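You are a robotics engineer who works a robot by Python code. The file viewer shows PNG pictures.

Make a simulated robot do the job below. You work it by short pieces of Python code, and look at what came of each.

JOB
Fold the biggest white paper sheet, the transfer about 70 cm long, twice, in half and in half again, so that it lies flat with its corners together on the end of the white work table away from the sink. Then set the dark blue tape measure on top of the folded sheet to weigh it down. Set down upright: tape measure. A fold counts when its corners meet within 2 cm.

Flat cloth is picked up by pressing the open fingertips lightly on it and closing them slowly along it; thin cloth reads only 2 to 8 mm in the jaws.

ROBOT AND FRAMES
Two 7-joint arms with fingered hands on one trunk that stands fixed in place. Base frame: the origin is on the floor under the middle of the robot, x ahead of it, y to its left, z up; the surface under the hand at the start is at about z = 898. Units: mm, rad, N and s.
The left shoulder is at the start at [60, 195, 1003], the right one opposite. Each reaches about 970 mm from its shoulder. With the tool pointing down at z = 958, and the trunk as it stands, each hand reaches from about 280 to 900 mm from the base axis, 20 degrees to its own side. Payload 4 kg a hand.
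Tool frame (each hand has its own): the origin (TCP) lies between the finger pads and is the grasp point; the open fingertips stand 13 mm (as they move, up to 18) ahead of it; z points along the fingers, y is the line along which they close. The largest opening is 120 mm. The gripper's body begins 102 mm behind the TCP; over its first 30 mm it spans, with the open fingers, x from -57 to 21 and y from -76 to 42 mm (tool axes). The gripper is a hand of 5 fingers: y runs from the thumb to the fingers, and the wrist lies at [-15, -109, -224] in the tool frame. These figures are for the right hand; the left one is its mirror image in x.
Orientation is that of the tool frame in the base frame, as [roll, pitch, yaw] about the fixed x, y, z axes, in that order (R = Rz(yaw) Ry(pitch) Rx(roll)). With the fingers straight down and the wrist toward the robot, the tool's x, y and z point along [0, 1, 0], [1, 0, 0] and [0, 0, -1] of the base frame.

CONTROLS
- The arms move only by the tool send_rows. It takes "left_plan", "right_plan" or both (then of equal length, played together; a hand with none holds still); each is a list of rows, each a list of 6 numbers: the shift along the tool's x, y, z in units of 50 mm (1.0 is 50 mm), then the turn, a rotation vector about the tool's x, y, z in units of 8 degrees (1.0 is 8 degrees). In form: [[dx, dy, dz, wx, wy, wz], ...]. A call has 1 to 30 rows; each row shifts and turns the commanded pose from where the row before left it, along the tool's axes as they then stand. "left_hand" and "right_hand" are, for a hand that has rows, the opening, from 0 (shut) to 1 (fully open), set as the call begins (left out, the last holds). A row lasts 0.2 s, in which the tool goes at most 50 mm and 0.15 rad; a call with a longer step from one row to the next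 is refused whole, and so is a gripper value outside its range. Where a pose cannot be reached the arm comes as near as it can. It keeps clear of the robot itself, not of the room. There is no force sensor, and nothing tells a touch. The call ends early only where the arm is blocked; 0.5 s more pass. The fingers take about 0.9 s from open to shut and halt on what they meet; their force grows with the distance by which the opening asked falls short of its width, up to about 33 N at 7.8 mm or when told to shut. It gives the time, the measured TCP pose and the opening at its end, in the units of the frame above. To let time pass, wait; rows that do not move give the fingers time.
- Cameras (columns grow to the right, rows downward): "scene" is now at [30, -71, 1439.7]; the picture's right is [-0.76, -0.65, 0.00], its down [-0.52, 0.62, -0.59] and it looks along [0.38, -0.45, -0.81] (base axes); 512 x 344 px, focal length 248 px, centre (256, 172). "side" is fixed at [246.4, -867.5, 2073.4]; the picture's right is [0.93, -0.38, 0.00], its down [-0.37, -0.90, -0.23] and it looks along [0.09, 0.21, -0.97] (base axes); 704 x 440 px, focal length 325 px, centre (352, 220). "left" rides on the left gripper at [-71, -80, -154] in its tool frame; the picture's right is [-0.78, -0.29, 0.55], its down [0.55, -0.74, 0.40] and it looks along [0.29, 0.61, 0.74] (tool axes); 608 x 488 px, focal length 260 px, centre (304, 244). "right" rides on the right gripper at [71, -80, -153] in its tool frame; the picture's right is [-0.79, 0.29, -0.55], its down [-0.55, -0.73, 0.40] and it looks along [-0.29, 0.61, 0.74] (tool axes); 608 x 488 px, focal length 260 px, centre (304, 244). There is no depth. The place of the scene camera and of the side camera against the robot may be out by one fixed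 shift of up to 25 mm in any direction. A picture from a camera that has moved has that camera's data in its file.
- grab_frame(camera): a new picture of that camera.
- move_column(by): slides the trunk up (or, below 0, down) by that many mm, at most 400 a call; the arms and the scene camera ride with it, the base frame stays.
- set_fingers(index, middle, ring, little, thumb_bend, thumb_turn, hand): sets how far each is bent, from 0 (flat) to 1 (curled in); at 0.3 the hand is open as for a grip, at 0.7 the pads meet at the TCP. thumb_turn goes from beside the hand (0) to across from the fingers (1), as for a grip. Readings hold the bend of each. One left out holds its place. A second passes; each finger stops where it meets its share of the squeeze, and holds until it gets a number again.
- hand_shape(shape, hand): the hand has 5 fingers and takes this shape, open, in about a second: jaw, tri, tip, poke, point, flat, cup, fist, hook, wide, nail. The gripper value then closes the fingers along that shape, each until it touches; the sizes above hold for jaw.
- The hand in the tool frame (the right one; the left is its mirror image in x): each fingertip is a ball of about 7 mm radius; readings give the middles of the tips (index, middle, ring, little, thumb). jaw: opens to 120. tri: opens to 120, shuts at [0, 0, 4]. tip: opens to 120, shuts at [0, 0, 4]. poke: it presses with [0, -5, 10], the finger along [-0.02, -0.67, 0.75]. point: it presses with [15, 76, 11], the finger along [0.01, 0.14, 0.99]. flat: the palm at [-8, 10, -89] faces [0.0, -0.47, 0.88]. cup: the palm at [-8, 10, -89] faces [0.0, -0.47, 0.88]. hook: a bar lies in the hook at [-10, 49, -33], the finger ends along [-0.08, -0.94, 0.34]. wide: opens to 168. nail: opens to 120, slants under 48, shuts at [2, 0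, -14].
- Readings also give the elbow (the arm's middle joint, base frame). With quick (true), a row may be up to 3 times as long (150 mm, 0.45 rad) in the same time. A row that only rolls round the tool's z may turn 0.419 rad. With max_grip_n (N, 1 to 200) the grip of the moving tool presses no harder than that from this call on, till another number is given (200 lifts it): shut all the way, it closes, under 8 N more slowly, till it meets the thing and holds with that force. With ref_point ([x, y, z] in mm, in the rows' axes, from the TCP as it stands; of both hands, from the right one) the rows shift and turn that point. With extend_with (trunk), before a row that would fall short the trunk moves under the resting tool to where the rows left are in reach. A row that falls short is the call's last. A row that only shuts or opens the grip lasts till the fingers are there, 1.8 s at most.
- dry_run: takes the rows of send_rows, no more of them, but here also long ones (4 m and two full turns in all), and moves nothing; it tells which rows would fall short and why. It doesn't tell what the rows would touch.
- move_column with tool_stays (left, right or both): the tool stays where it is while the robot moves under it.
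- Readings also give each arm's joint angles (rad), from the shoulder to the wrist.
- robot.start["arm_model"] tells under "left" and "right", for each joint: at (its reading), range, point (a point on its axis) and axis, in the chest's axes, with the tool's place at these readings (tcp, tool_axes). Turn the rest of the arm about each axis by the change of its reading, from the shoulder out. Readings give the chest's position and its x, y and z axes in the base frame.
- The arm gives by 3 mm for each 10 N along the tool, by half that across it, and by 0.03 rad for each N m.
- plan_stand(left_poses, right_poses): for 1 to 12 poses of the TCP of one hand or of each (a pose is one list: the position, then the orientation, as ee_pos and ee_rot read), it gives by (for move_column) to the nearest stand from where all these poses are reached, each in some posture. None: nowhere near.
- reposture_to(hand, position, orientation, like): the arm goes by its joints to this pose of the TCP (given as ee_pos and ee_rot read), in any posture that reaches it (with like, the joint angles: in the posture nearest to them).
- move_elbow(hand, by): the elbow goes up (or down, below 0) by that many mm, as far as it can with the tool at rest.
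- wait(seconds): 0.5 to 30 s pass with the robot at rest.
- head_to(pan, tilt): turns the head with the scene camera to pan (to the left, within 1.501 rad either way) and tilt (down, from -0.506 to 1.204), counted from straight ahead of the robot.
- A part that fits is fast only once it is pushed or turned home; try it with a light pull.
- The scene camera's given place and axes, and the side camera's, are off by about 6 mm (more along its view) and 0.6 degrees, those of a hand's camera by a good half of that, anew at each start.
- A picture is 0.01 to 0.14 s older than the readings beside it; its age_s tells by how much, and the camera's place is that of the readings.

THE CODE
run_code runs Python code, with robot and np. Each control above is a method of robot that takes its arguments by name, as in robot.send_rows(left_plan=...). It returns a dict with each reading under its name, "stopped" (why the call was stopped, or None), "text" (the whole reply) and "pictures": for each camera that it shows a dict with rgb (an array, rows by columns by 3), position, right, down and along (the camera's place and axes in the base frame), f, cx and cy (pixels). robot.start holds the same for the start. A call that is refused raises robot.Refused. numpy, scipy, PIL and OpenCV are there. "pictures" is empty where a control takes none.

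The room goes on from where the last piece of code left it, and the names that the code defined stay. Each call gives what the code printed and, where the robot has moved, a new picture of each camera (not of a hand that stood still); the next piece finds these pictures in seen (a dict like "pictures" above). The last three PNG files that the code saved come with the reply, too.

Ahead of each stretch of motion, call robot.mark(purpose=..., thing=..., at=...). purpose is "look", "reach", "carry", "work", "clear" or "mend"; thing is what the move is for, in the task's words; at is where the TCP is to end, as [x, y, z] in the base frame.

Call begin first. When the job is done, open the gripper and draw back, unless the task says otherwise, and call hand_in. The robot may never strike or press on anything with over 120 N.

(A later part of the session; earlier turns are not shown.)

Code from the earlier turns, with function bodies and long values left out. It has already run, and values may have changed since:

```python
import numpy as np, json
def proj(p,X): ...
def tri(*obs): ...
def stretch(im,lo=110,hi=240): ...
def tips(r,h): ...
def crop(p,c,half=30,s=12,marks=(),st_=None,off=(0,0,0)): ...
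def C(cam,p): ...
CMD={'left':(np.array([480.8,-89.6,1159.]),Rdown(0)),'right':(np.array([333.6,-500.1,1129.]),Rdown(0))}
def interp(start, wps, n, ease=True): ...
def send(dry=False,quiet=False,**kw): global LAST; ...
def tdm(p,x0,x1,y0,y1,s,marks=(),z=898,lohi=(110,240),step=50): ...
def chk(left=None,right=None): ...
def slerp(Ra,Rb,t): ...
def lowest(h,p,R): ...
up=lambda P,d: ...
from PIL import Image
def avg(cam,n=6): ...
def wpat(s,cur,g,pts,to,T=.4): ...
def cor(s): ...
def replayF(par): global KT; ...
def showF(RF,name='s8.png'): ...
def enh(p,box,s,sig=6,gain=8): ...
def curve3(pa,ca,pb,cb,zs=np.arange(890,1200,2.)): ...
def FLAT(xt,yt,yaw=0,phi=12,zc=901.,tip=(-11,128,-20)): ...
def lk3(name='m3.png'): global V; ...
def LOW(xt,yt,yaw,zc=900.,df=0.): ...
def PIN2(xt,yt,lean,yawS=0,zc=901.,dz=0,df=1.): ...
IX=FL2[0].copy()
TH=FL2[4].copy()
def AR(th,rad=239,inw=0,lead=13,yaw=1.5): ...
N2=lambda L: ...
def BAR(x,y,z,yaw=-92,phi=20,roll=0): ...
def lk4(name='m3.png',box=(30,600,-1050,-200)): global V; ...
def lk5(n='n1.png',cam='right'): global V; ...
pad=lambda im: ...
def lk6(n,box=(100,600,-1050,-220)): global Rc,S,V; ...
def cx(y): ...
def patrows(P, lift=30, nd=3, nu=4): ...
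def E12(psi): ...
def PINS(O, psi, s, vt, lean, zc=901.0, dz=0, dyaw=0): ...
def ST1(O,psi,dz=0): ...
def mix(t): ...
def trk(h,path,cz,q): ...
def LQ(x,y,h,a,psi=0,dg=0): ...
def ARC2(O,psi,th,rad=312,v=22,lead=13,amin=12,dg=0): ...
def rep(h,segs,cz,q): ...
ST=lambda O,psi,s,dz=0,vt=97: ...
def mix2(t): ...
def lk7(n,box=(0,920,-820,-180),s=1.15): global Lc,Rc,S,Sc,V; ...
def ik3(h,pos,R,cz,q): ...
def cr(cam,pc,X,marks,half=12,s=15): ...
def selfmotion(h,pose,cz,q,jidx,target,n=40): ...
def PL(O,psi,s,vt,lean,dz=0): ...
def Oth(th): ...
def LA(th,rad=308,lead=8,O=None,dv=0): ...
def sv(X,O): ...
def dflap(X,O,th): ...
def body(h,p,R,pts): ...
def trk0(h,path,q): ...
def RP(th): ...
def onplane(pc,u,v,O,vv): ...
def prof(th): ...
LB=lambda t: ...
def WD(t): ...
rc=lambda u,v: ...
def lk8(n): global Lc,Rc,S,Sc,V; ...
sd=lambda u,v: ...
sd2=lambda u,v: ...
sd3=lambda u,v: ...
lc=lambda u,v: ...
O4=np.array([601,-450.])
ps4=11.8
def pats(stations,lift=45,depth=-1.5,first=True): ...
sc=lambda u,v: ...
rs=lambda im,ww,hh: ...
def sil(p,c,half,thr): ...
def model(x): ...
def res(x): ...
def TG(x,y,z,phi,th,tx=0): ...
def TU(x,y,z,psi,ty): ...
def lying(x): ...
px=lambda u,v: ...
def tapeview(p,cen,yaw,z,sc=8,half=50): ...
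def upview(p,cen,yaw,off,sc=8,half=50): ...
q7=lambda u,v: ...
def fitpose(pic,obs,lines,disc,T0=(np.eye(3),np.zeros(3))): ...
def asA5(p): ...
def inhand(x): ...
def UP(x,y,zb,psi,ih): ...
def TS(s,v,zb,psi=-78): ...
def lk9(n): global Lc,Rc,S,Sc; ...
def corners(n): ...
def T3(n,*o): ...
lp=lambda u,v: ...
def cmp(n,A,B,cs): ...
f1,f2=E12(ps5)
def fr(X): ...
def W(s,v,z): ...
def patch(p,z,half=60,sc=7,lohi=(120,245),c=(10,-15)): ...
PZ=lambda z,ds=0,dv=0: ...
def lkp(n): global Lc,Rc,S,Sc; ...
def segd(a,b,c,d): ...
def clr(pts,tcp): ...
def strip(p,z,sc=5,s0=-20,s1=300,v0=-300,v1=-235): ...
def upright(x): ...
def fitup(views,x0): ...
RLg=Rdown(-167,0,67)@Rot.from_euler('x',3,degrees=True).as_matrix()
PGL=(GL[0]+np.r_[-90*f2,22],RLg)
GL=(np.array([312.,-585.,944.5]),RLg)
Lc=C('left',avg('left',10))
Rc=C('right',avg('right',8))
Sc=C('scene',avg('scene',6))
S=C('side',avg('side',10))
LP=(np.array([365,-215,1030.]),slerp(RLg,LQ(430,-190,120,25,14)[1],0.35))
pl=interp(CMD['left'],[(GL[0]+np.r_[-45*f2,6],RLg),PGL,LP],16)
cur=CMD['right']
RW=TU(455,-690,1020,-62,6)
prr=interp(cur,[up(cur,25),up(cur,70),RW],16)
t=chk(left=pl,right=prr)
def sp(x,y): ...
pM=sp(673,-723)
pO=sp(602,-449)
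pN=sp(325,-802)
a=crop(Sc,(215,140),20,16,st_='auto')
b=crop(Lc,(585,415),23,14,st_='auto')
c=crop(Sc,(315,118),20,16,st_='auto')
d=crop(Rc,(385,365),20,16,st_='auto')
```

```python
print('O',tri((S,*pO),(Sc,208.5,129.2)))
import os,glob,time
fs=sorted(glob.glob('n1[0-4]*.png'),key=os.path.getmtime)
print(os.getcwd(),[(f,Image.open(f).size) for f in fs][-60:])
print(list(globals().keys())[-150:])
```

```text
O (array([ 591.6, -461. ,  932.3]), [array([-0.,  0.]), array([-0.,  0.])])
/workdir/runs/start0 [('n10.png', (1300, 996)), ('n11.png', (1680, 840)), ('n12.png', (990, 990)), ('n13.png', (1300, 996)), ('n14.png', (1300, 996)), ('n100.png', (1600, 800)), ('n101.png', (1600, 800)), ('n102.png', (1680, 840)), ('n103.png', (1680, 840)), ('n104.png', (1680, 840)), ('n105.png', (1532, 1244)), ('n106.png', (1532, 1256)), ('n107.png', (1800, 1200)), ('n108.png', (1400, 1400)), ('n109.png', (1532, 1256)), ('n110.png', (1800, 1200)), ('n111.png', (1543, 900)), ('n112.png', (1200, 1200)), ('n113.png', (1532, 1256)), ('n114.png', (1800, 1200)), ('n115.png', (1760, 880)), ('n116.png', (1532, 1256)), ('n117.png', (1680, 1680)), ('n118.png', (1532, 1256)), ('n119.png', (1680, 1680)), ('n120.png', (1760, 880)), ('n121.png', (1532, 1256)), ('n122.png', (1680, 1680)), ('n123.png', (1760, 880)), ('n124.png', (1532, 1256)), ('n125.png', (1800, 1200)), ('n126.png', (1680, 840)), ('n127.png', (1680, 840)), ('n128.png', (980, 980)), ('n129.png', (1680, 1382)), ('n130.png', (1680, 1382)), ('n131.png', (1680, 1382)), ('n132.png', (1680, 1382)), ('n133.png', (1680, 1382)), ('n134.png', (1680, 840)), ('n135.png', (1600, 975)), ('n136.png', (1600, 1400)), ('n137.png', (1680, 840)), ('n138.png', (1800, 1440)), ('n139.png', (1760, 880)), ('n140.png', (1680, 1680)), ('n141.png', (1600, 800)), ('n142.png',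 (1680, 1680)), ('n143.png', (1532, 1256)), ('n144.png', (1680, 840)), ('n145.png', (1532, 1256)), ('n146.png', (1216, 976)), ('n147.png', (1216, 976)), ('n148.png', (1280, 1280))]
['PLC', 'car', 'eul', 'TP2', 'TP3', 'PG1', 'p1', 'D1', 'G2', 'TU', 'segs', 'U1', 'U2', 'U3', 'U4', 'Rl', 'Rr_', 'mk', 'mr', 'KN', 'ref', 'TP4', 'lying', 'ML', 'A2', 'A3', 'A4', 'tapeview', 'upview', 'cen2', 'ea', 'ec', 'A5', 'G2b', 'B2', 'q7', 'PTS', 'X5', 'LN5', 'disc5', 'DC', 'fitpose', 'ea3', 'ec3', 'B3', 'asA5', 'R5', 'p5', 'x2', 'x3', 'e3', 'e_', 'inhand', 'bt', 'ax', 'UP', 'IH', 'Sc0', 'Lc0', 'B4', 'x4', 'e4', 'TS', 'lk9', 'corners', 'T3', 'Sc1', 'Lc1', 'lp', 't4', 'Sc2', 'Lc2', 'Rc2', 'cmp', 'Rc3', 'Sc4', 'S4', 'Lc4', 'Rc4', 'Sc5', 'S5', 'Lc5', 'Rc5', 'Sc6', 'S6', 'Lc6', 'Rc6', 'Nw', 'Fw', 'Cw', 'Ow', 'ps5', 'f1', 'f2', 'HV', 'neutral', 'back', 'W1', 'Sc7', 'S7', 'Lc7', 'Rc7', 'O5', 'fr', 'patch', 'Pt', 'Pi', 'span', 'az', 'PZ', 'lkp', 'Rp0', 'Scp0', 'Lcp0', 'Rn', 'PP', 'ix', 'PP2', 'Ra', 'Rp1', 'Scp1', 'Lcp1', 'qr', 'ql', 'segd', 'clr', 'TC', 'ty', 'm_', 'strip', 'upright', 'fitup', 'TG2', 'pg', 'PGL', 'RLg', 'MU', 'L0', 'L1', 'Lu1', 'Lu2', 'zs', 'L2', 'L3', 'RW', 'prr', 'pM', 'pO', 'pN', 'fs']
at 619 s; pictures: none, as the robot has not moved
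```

View /workdir/runs/start0/n143.png

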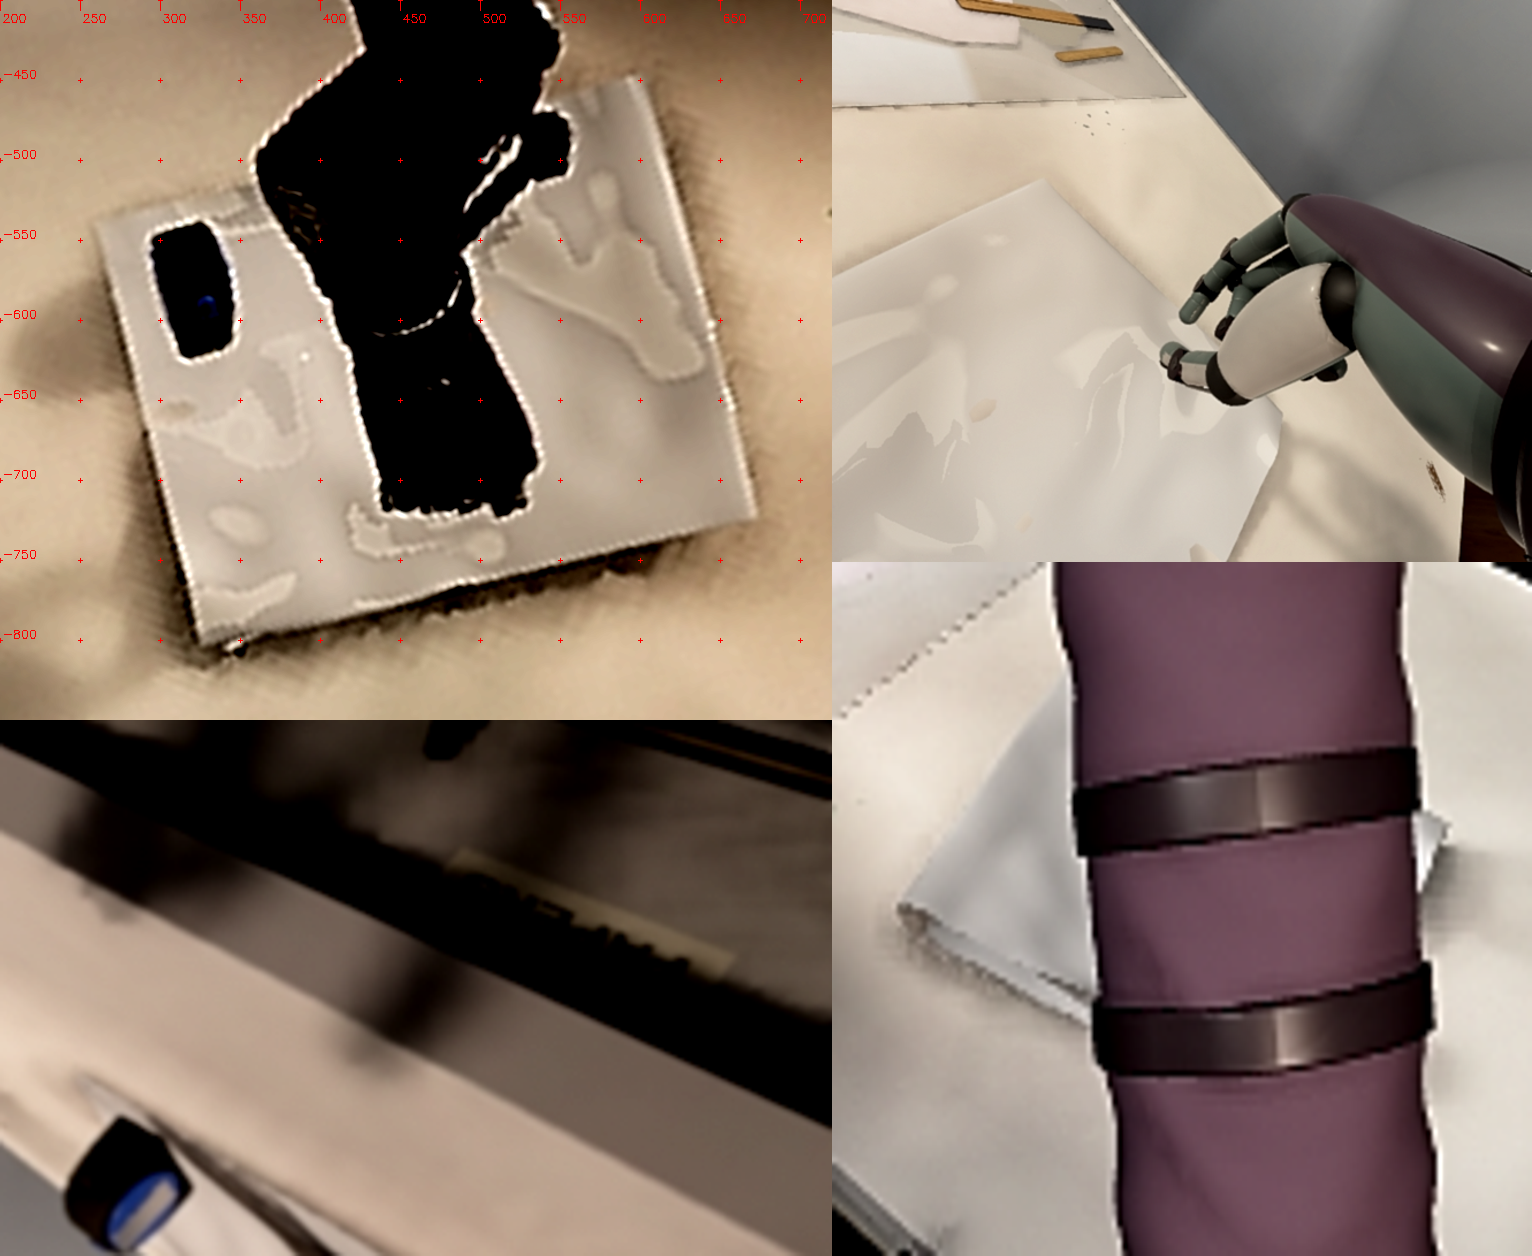

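View /workdir/runs/start0/n144.png

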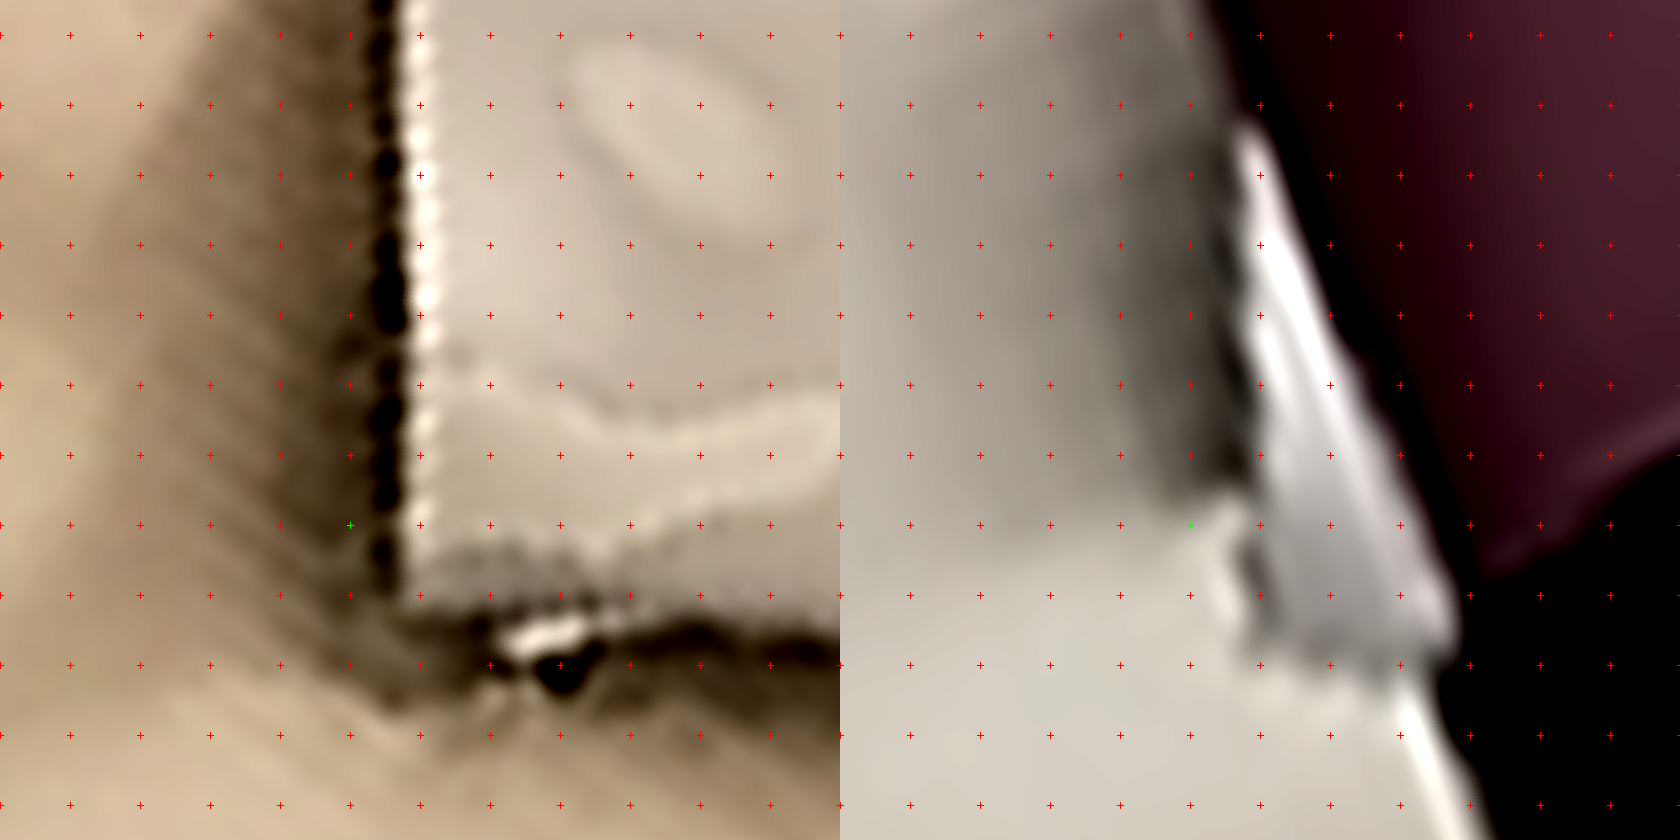

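View /workdir/runs/start0/n124.png

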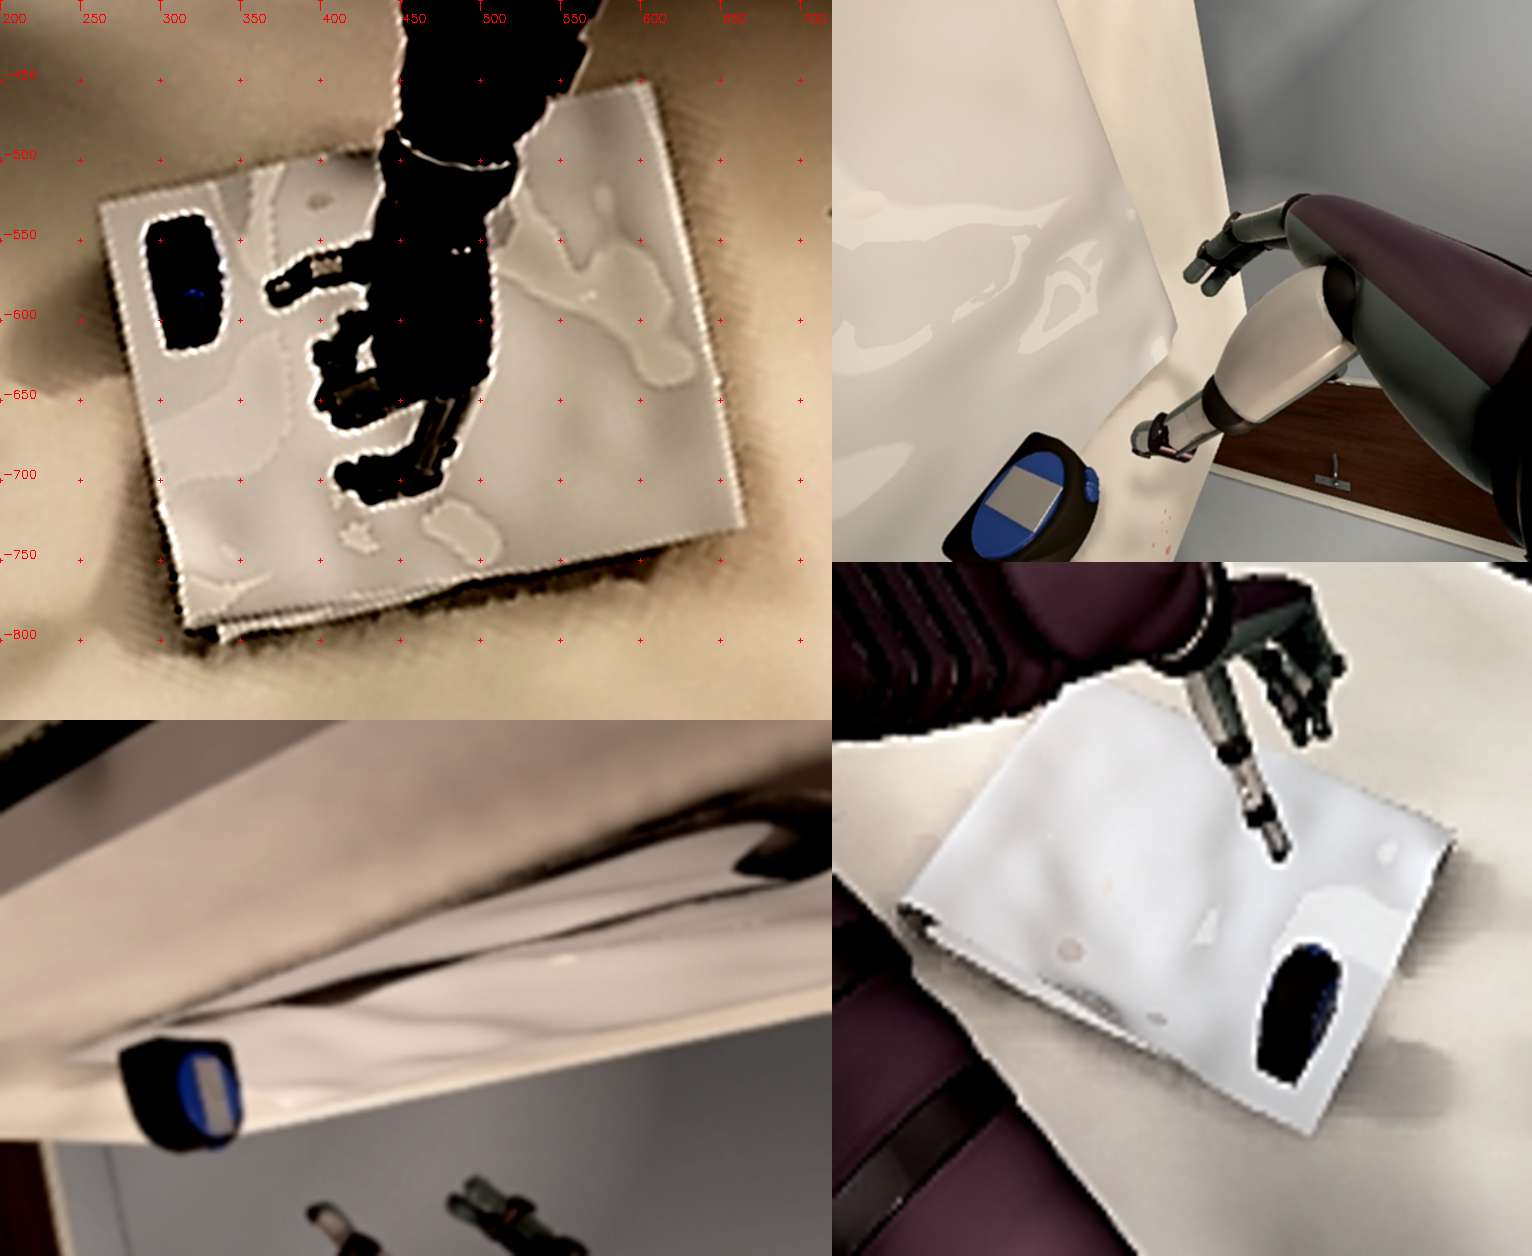

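View /workdir/runs/start0/n106.png

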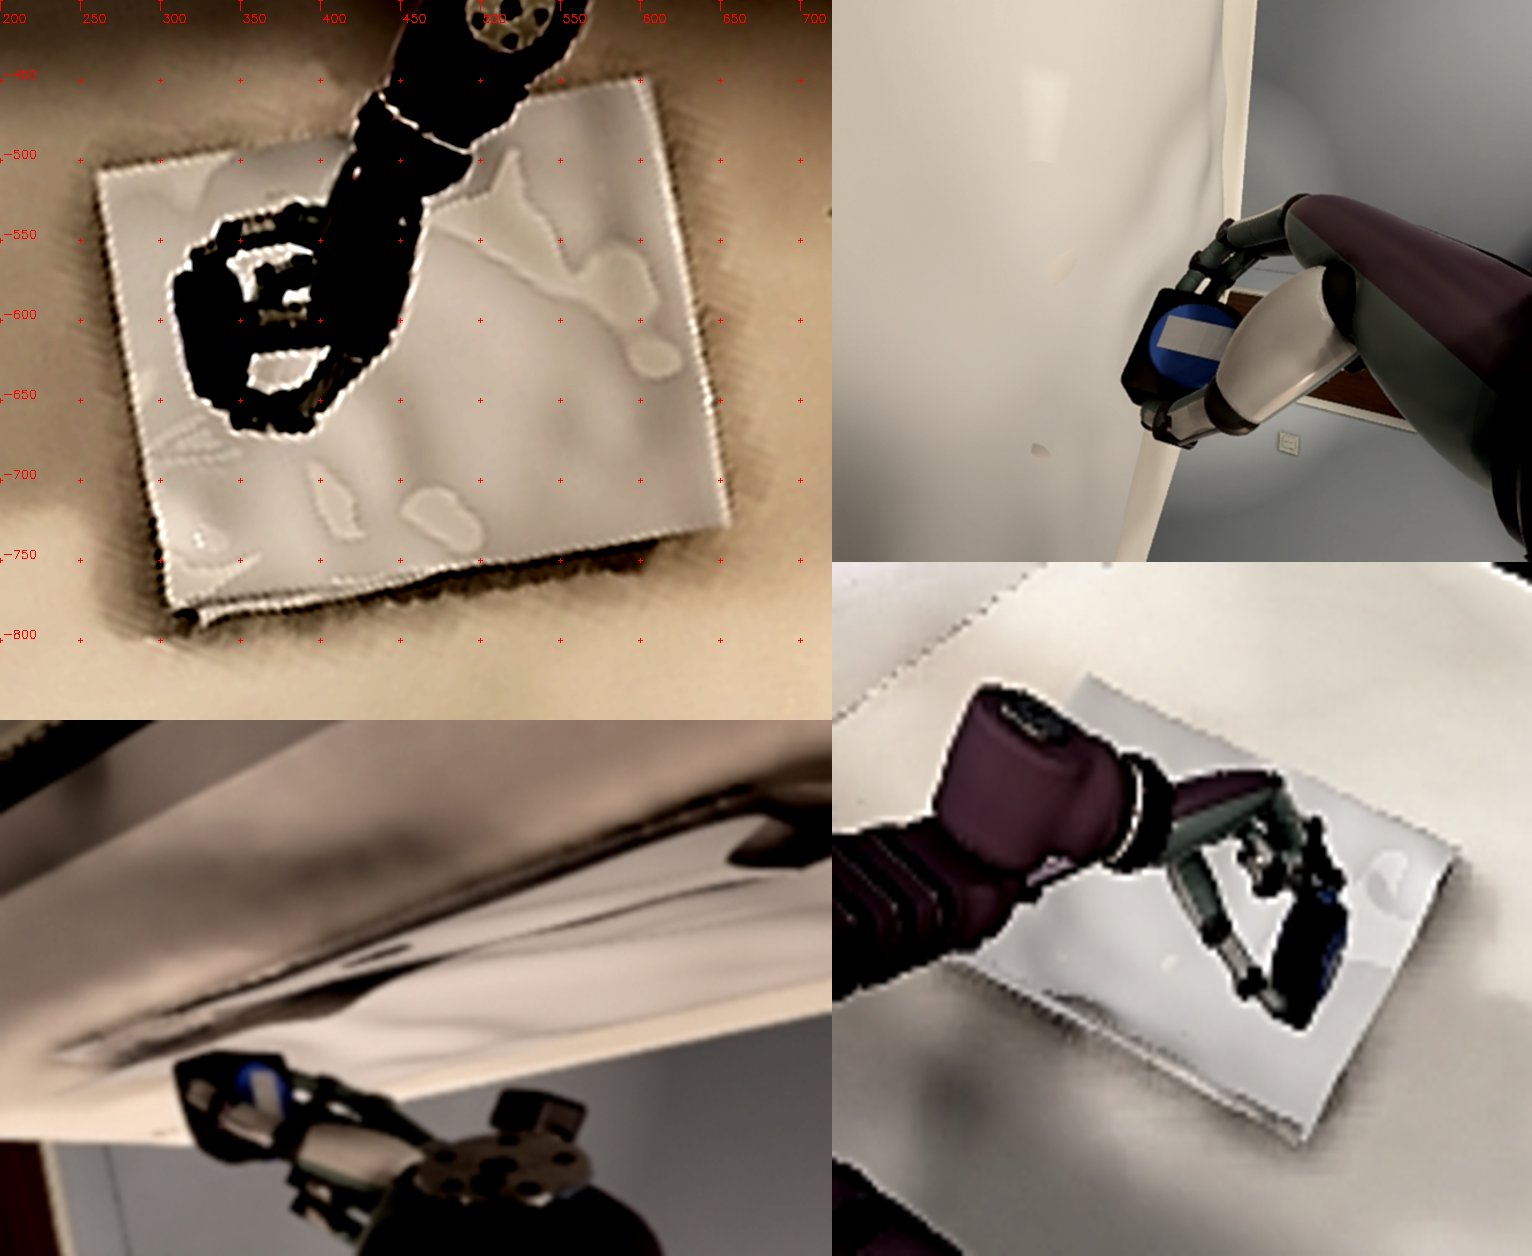

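View /workdir/runs/start0/n109.png

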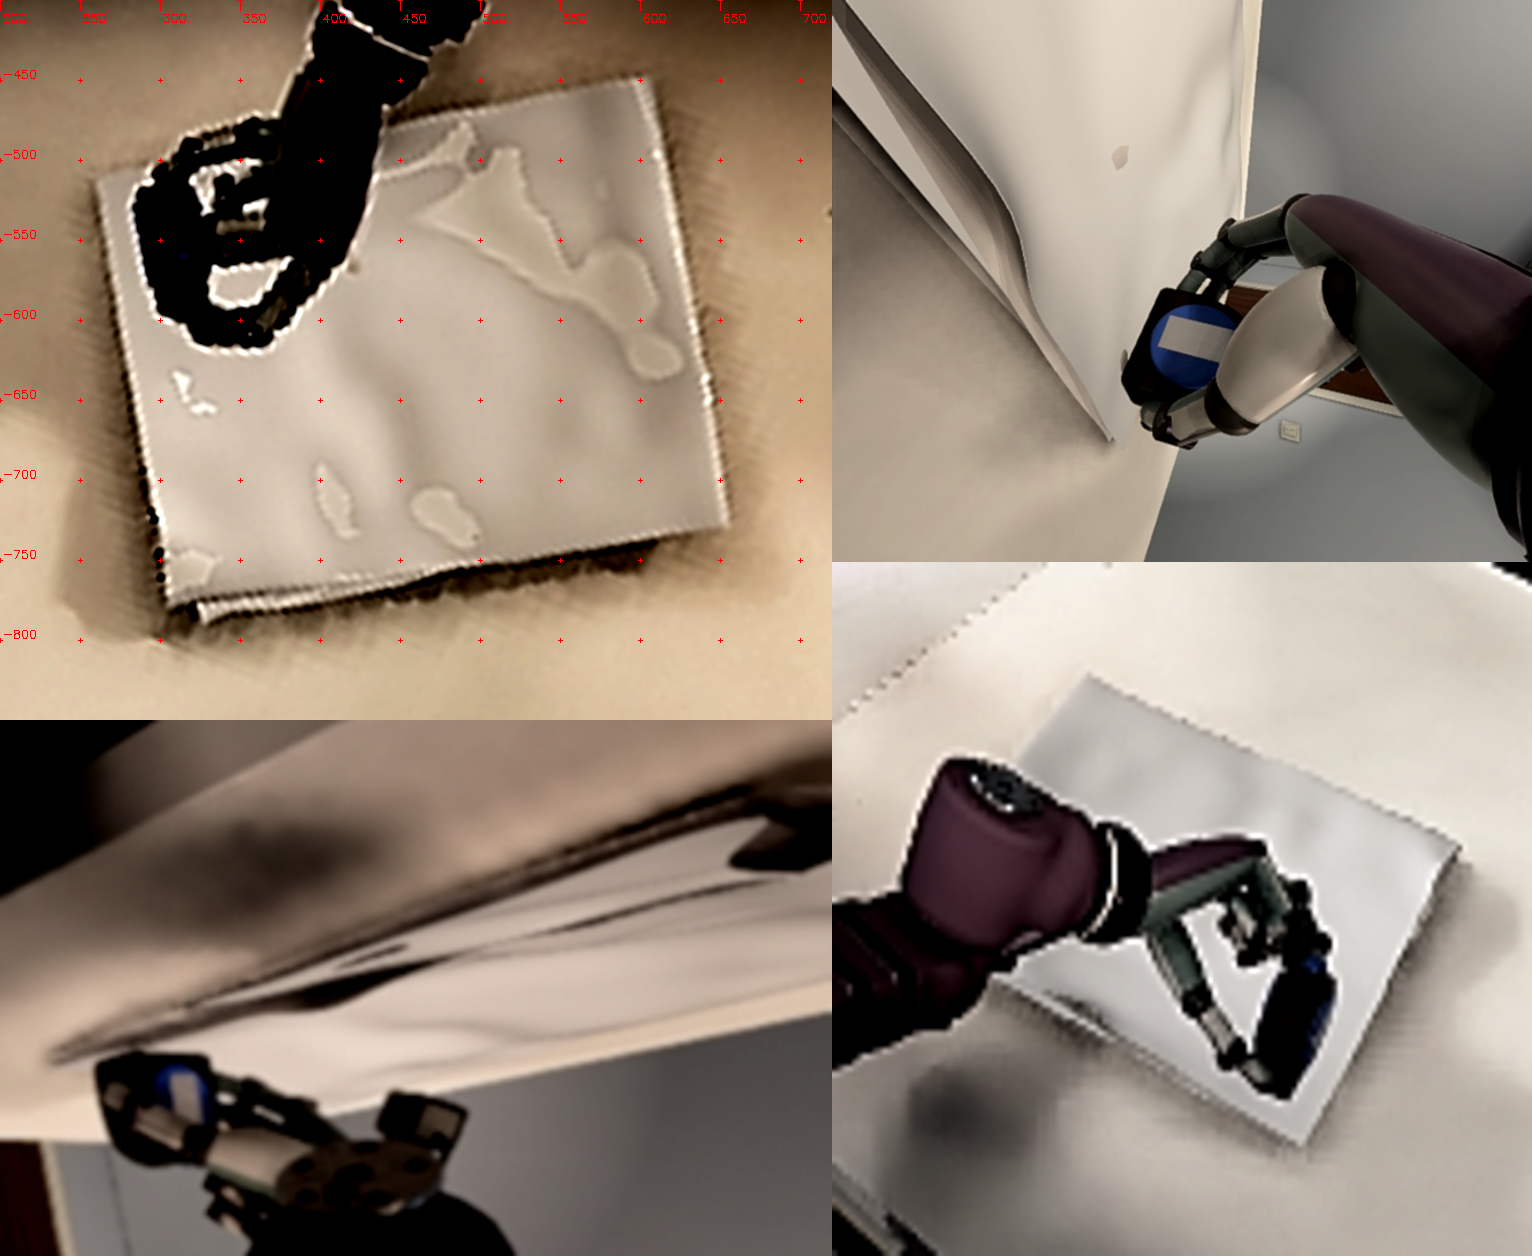

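View /workdir/runs/start0/n113.png

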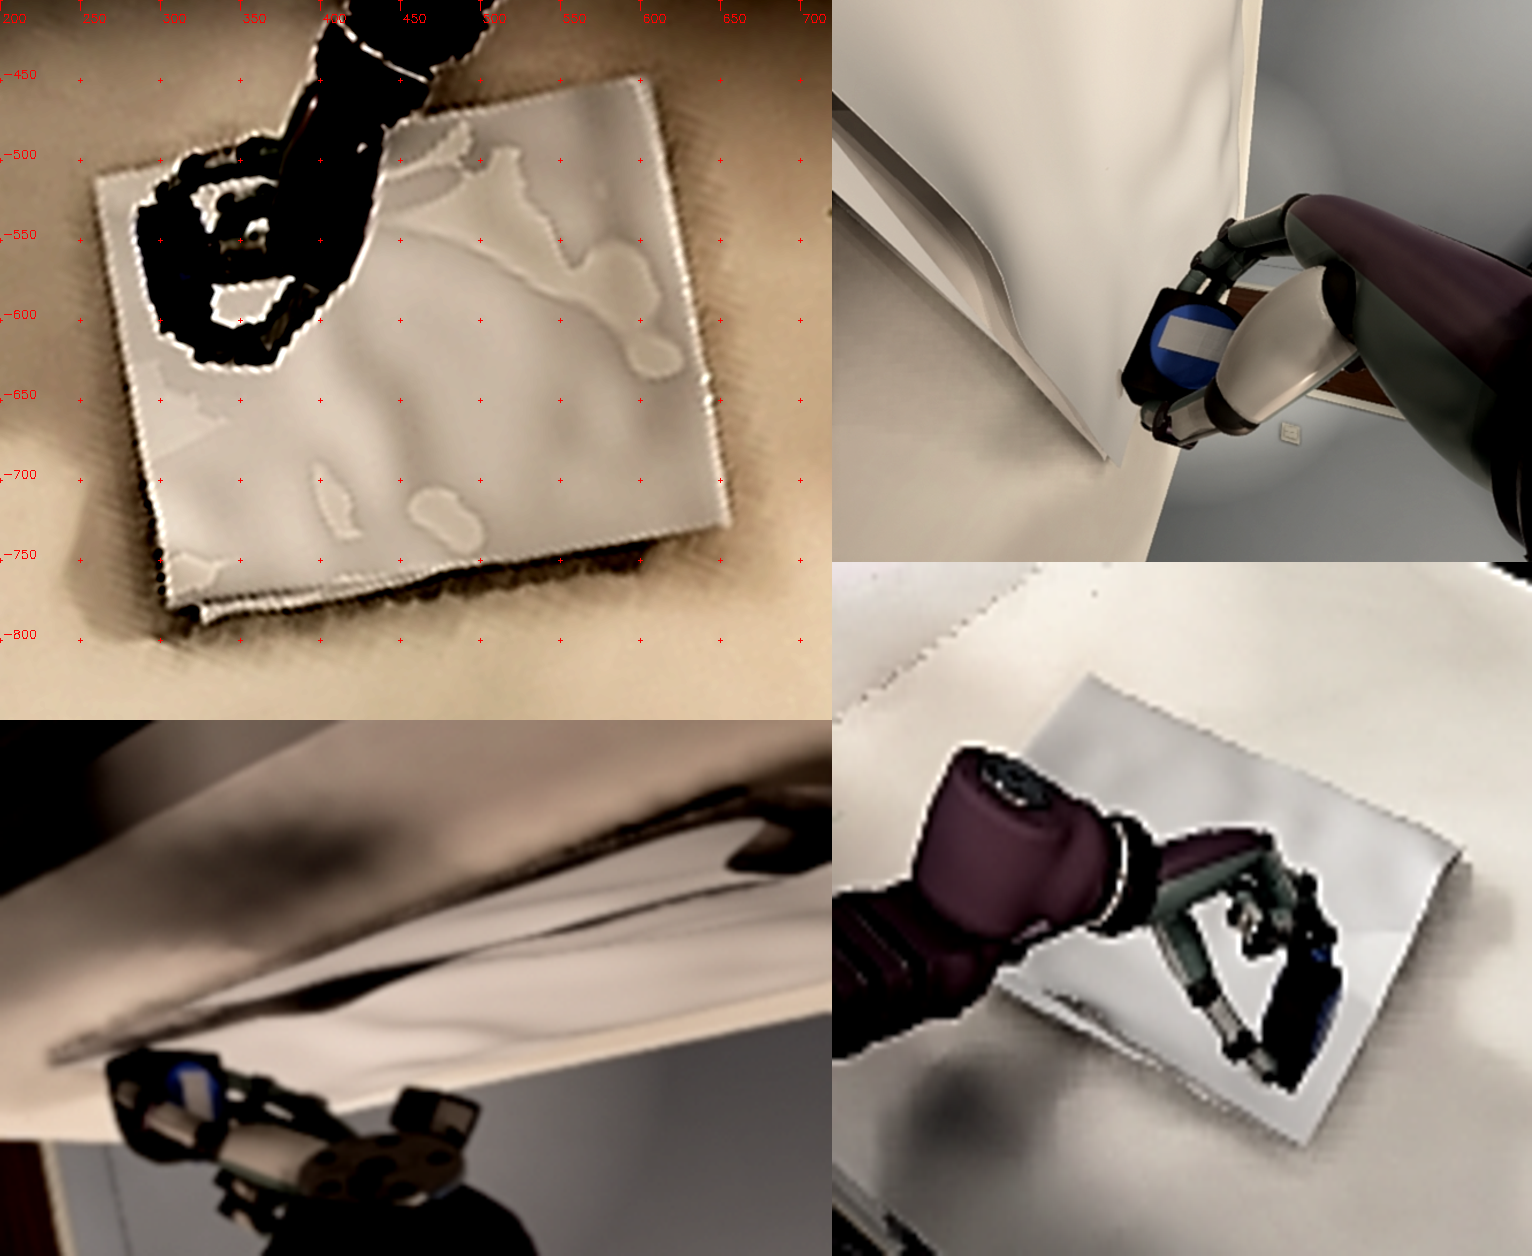

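View /workdir/runs/start0/n116.png

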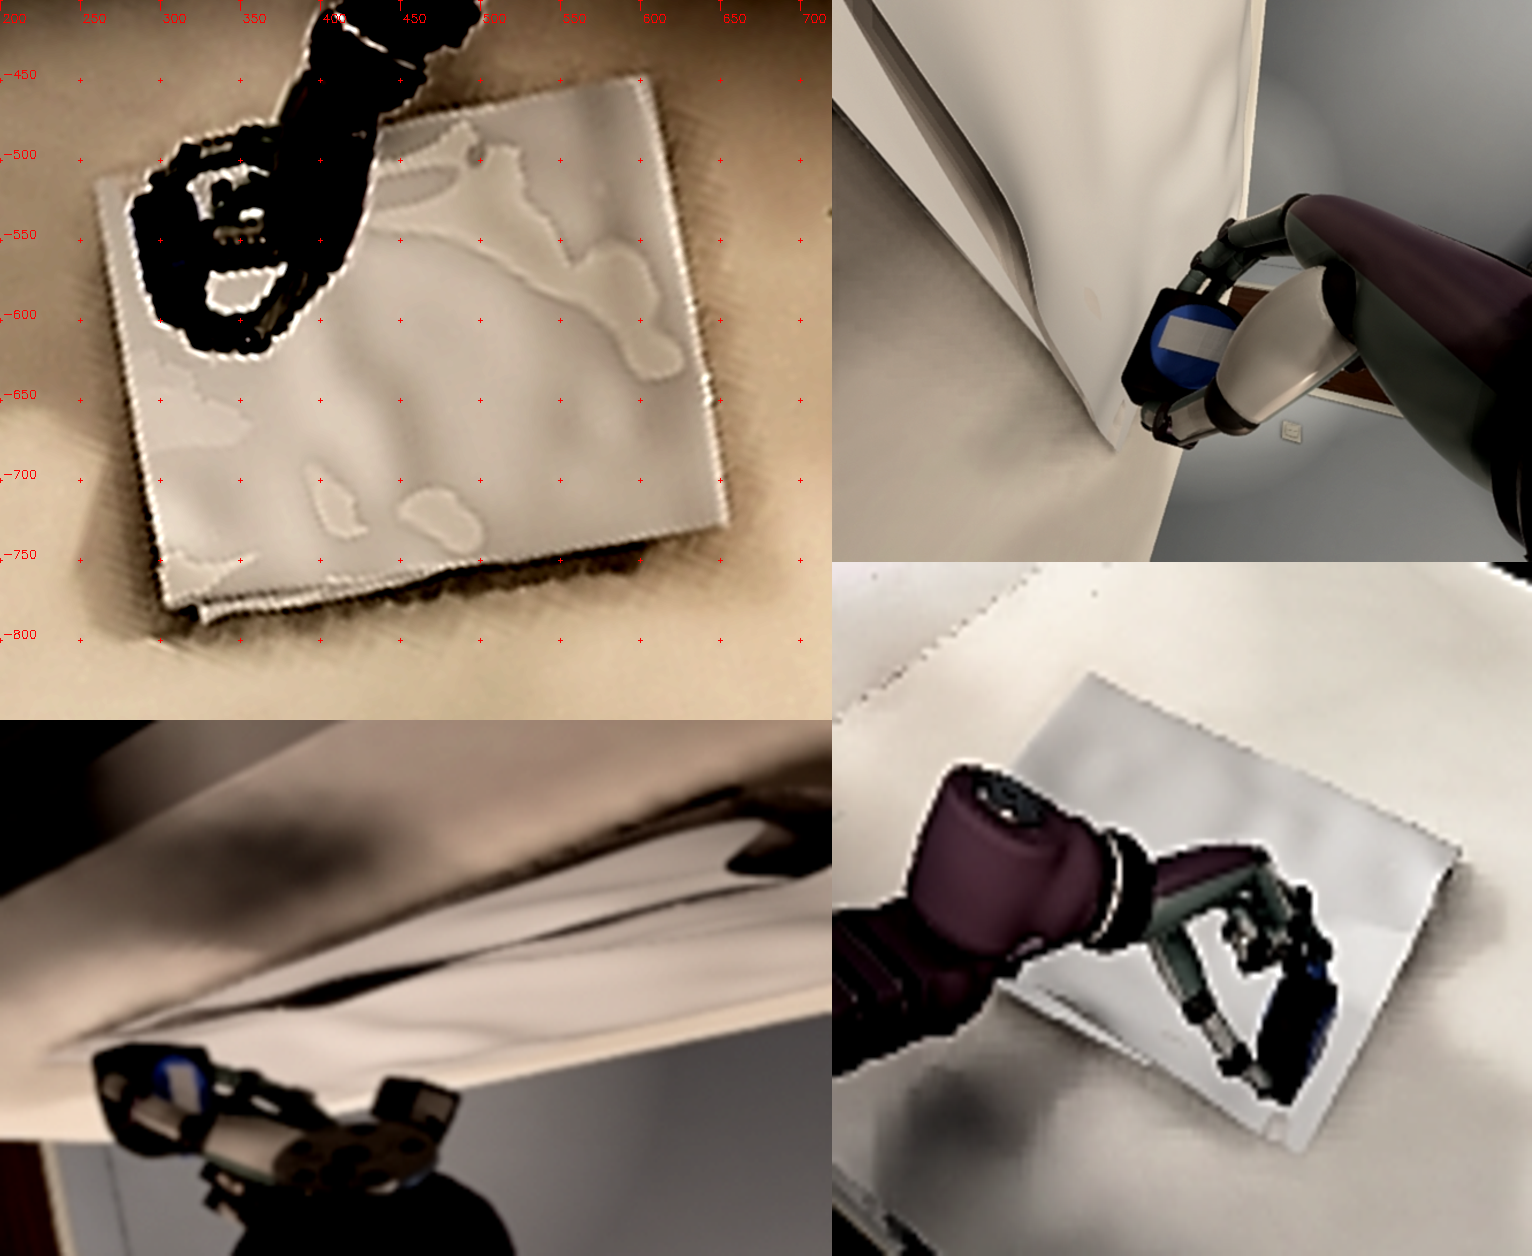

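View /workdir/runs/start0/n118.png

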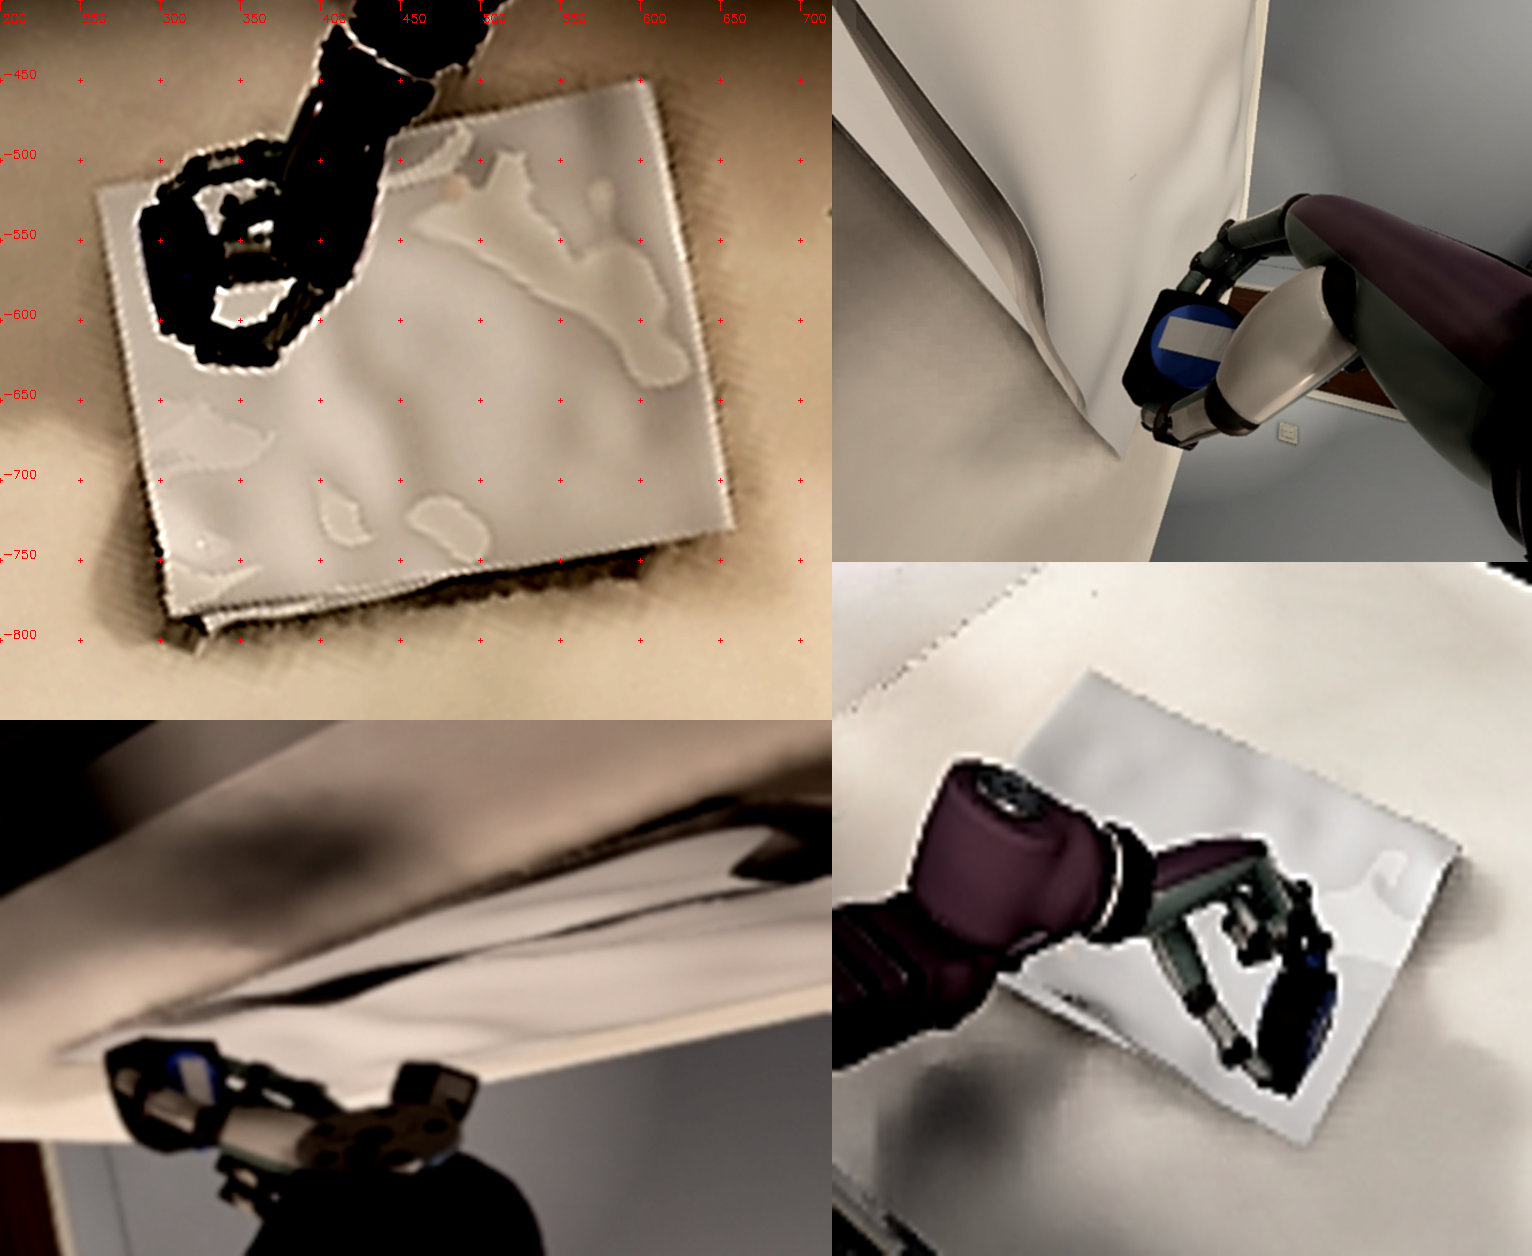

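```python
O6=np.array([591.6,-461.]);M6=np.array([658.3,-727.9]);g6=(M6-O6)/np.linalg.norm(M6-O6);n6=np.array([-g6[1],g6[0]]);print(g6,n6,np.linalg.norm(M6-O6))
ix6=np.array([3.,67,5]);th6=np.array([0.,-67,1])
def press(vmid,inside,z,lean):
    # both tips level, on a line parallel to the fold
    d=(ix6-th6)/np.linalg.norm(ix6-th6);zt=np.array([0,0,1.]);zt=zt-d*(zt@d);zt/=np.linalg.norm(zt);A=np.c_[np.cross(d,zt),d,zt]
    D=np.r_[g6,0];Z=np.r_[n6*np.sin(np.radians(lean)),-np.cos(np.radians(lean))];B=np.c_[np.cross(D,Z),D,Z]
    R=B@A.T;c=np.r_[O6+g6*vmid-n6*inside,z]
    return (c-R@(ix6+th6)/2,R)
for lean in (10,15,20):
    h1=press(186,34,965,lean);p1=press(186,30,900,lean);h2=press(88,34,962,lean);p2=press(88,30,900,lean)
    path=interp(CMD['right'],[h1],8)+interp(h1,[p1],4)+interp(p1,[h1,h2,p2],10)
    print(lean,chk(right=path))
```

```text
[ 0.2 -1. ] [1.  0.2] 275.1081605478107
10 every row is in reach
15 every row is in reach
20 every row is in reach
at 619 s; pictures: scene, side
```

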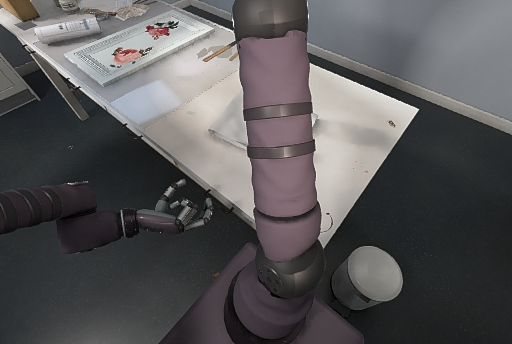

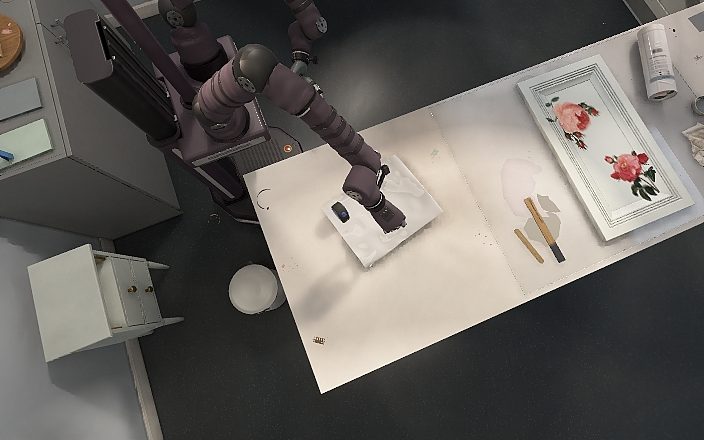

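```python
S8,Sc8,Lc8,Rc8=S,Sc,Lc,Rc
h1=press(186,34,962,12)
robot.mark(purpose='work',thing='second fold of the paper sheet (press it flat)',at=[float(v) for v in press(186,30,900,12)[0]])
r=send(right=interp(CMD['right'],[h1],8),right_hand=1.0)
print(r['right_fingertips'],r['right_shape']);print(tips(r,'right'))
```

```text
t 621.7 stopped None chest 1167.7
right [ 603.5 -648.5  964.2] err [ 1.8  1.6 -0.4] rot [0.2 0.1 0.1] w 120.3 elbow [358.1, -276.1, 1345.0]
[[0.4, 66.9, 5.0], [-9.0, -7.3, -56.1], [-24.3, -10.4, -66.5], [-37.2, -10.1, -73.4], [0.3, -66.2, 1.7]] tip
[[ 619.3 -713.6  960.7]
 [ 581.6 -644.7 1017. ]
 [ 564.2 -645.3 1023.9]
 [ 550.5 -648.5 1028. ]
 [ 589.9 -583.8  961.3]]
at 622 s; pictures: scene, right, side
```

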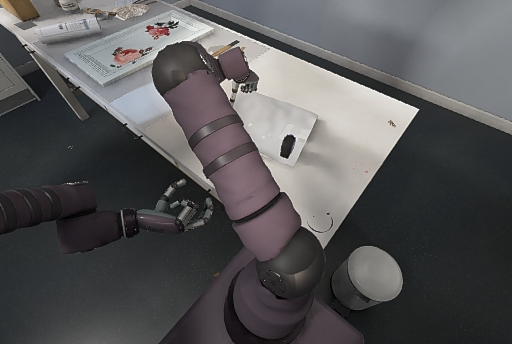

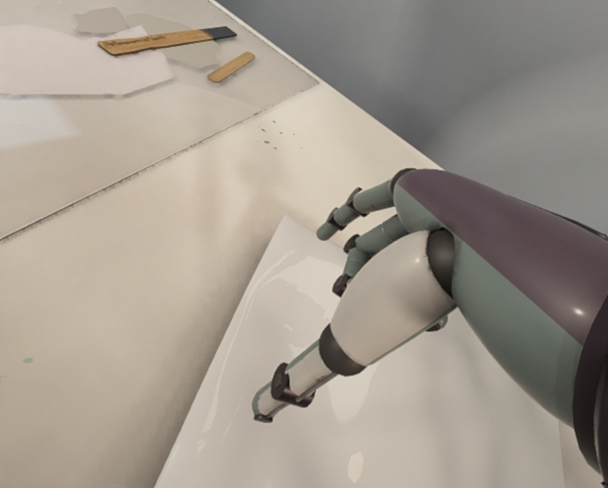

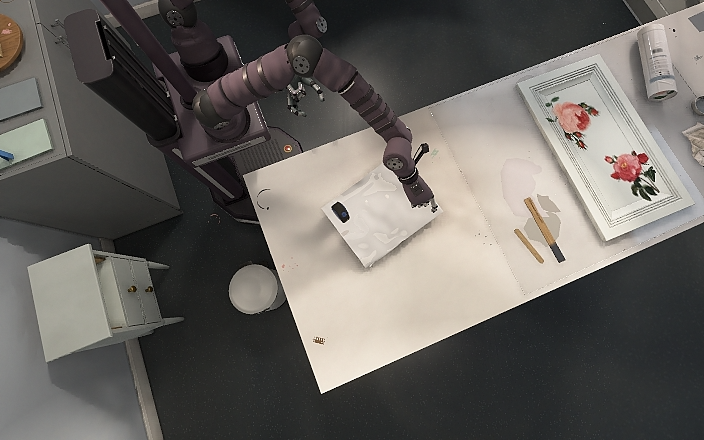

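```python
def lk10(n):
    global S,Sc,Lc,Rc
    S=C('side',avg('side',10));Sc=C('scene',avg('scene',10));Lc=C('left',avg('left',8));Rc=C('right',avg('right',4))
    a=tdm(S,200,720,-850,-400,1.6,z=899,step=50,lohi=(120,245));h,w=a.shape[:2]
    l=rs(stretch(Lc['rgb'],60,240)[240:470,360:608],776,720)
    b=np.hstack([patch(S,908,half=50,sc=5,c=(15,-10)),patch(Sc,908,half=50,sc=5,c=(15,-10)),rs(stretch(Sc['rgb'],60,230)[70:190,195:341],608,500)])
    Image.fromarray(np.vstack([np.hstack([a,l]),b])).save(n)
lk10('n149.png');S9,Sc9,Lc9,Rc9=S,Sc,Lc,Rc
```

```text
at 622 s; pictures: n149.png
```

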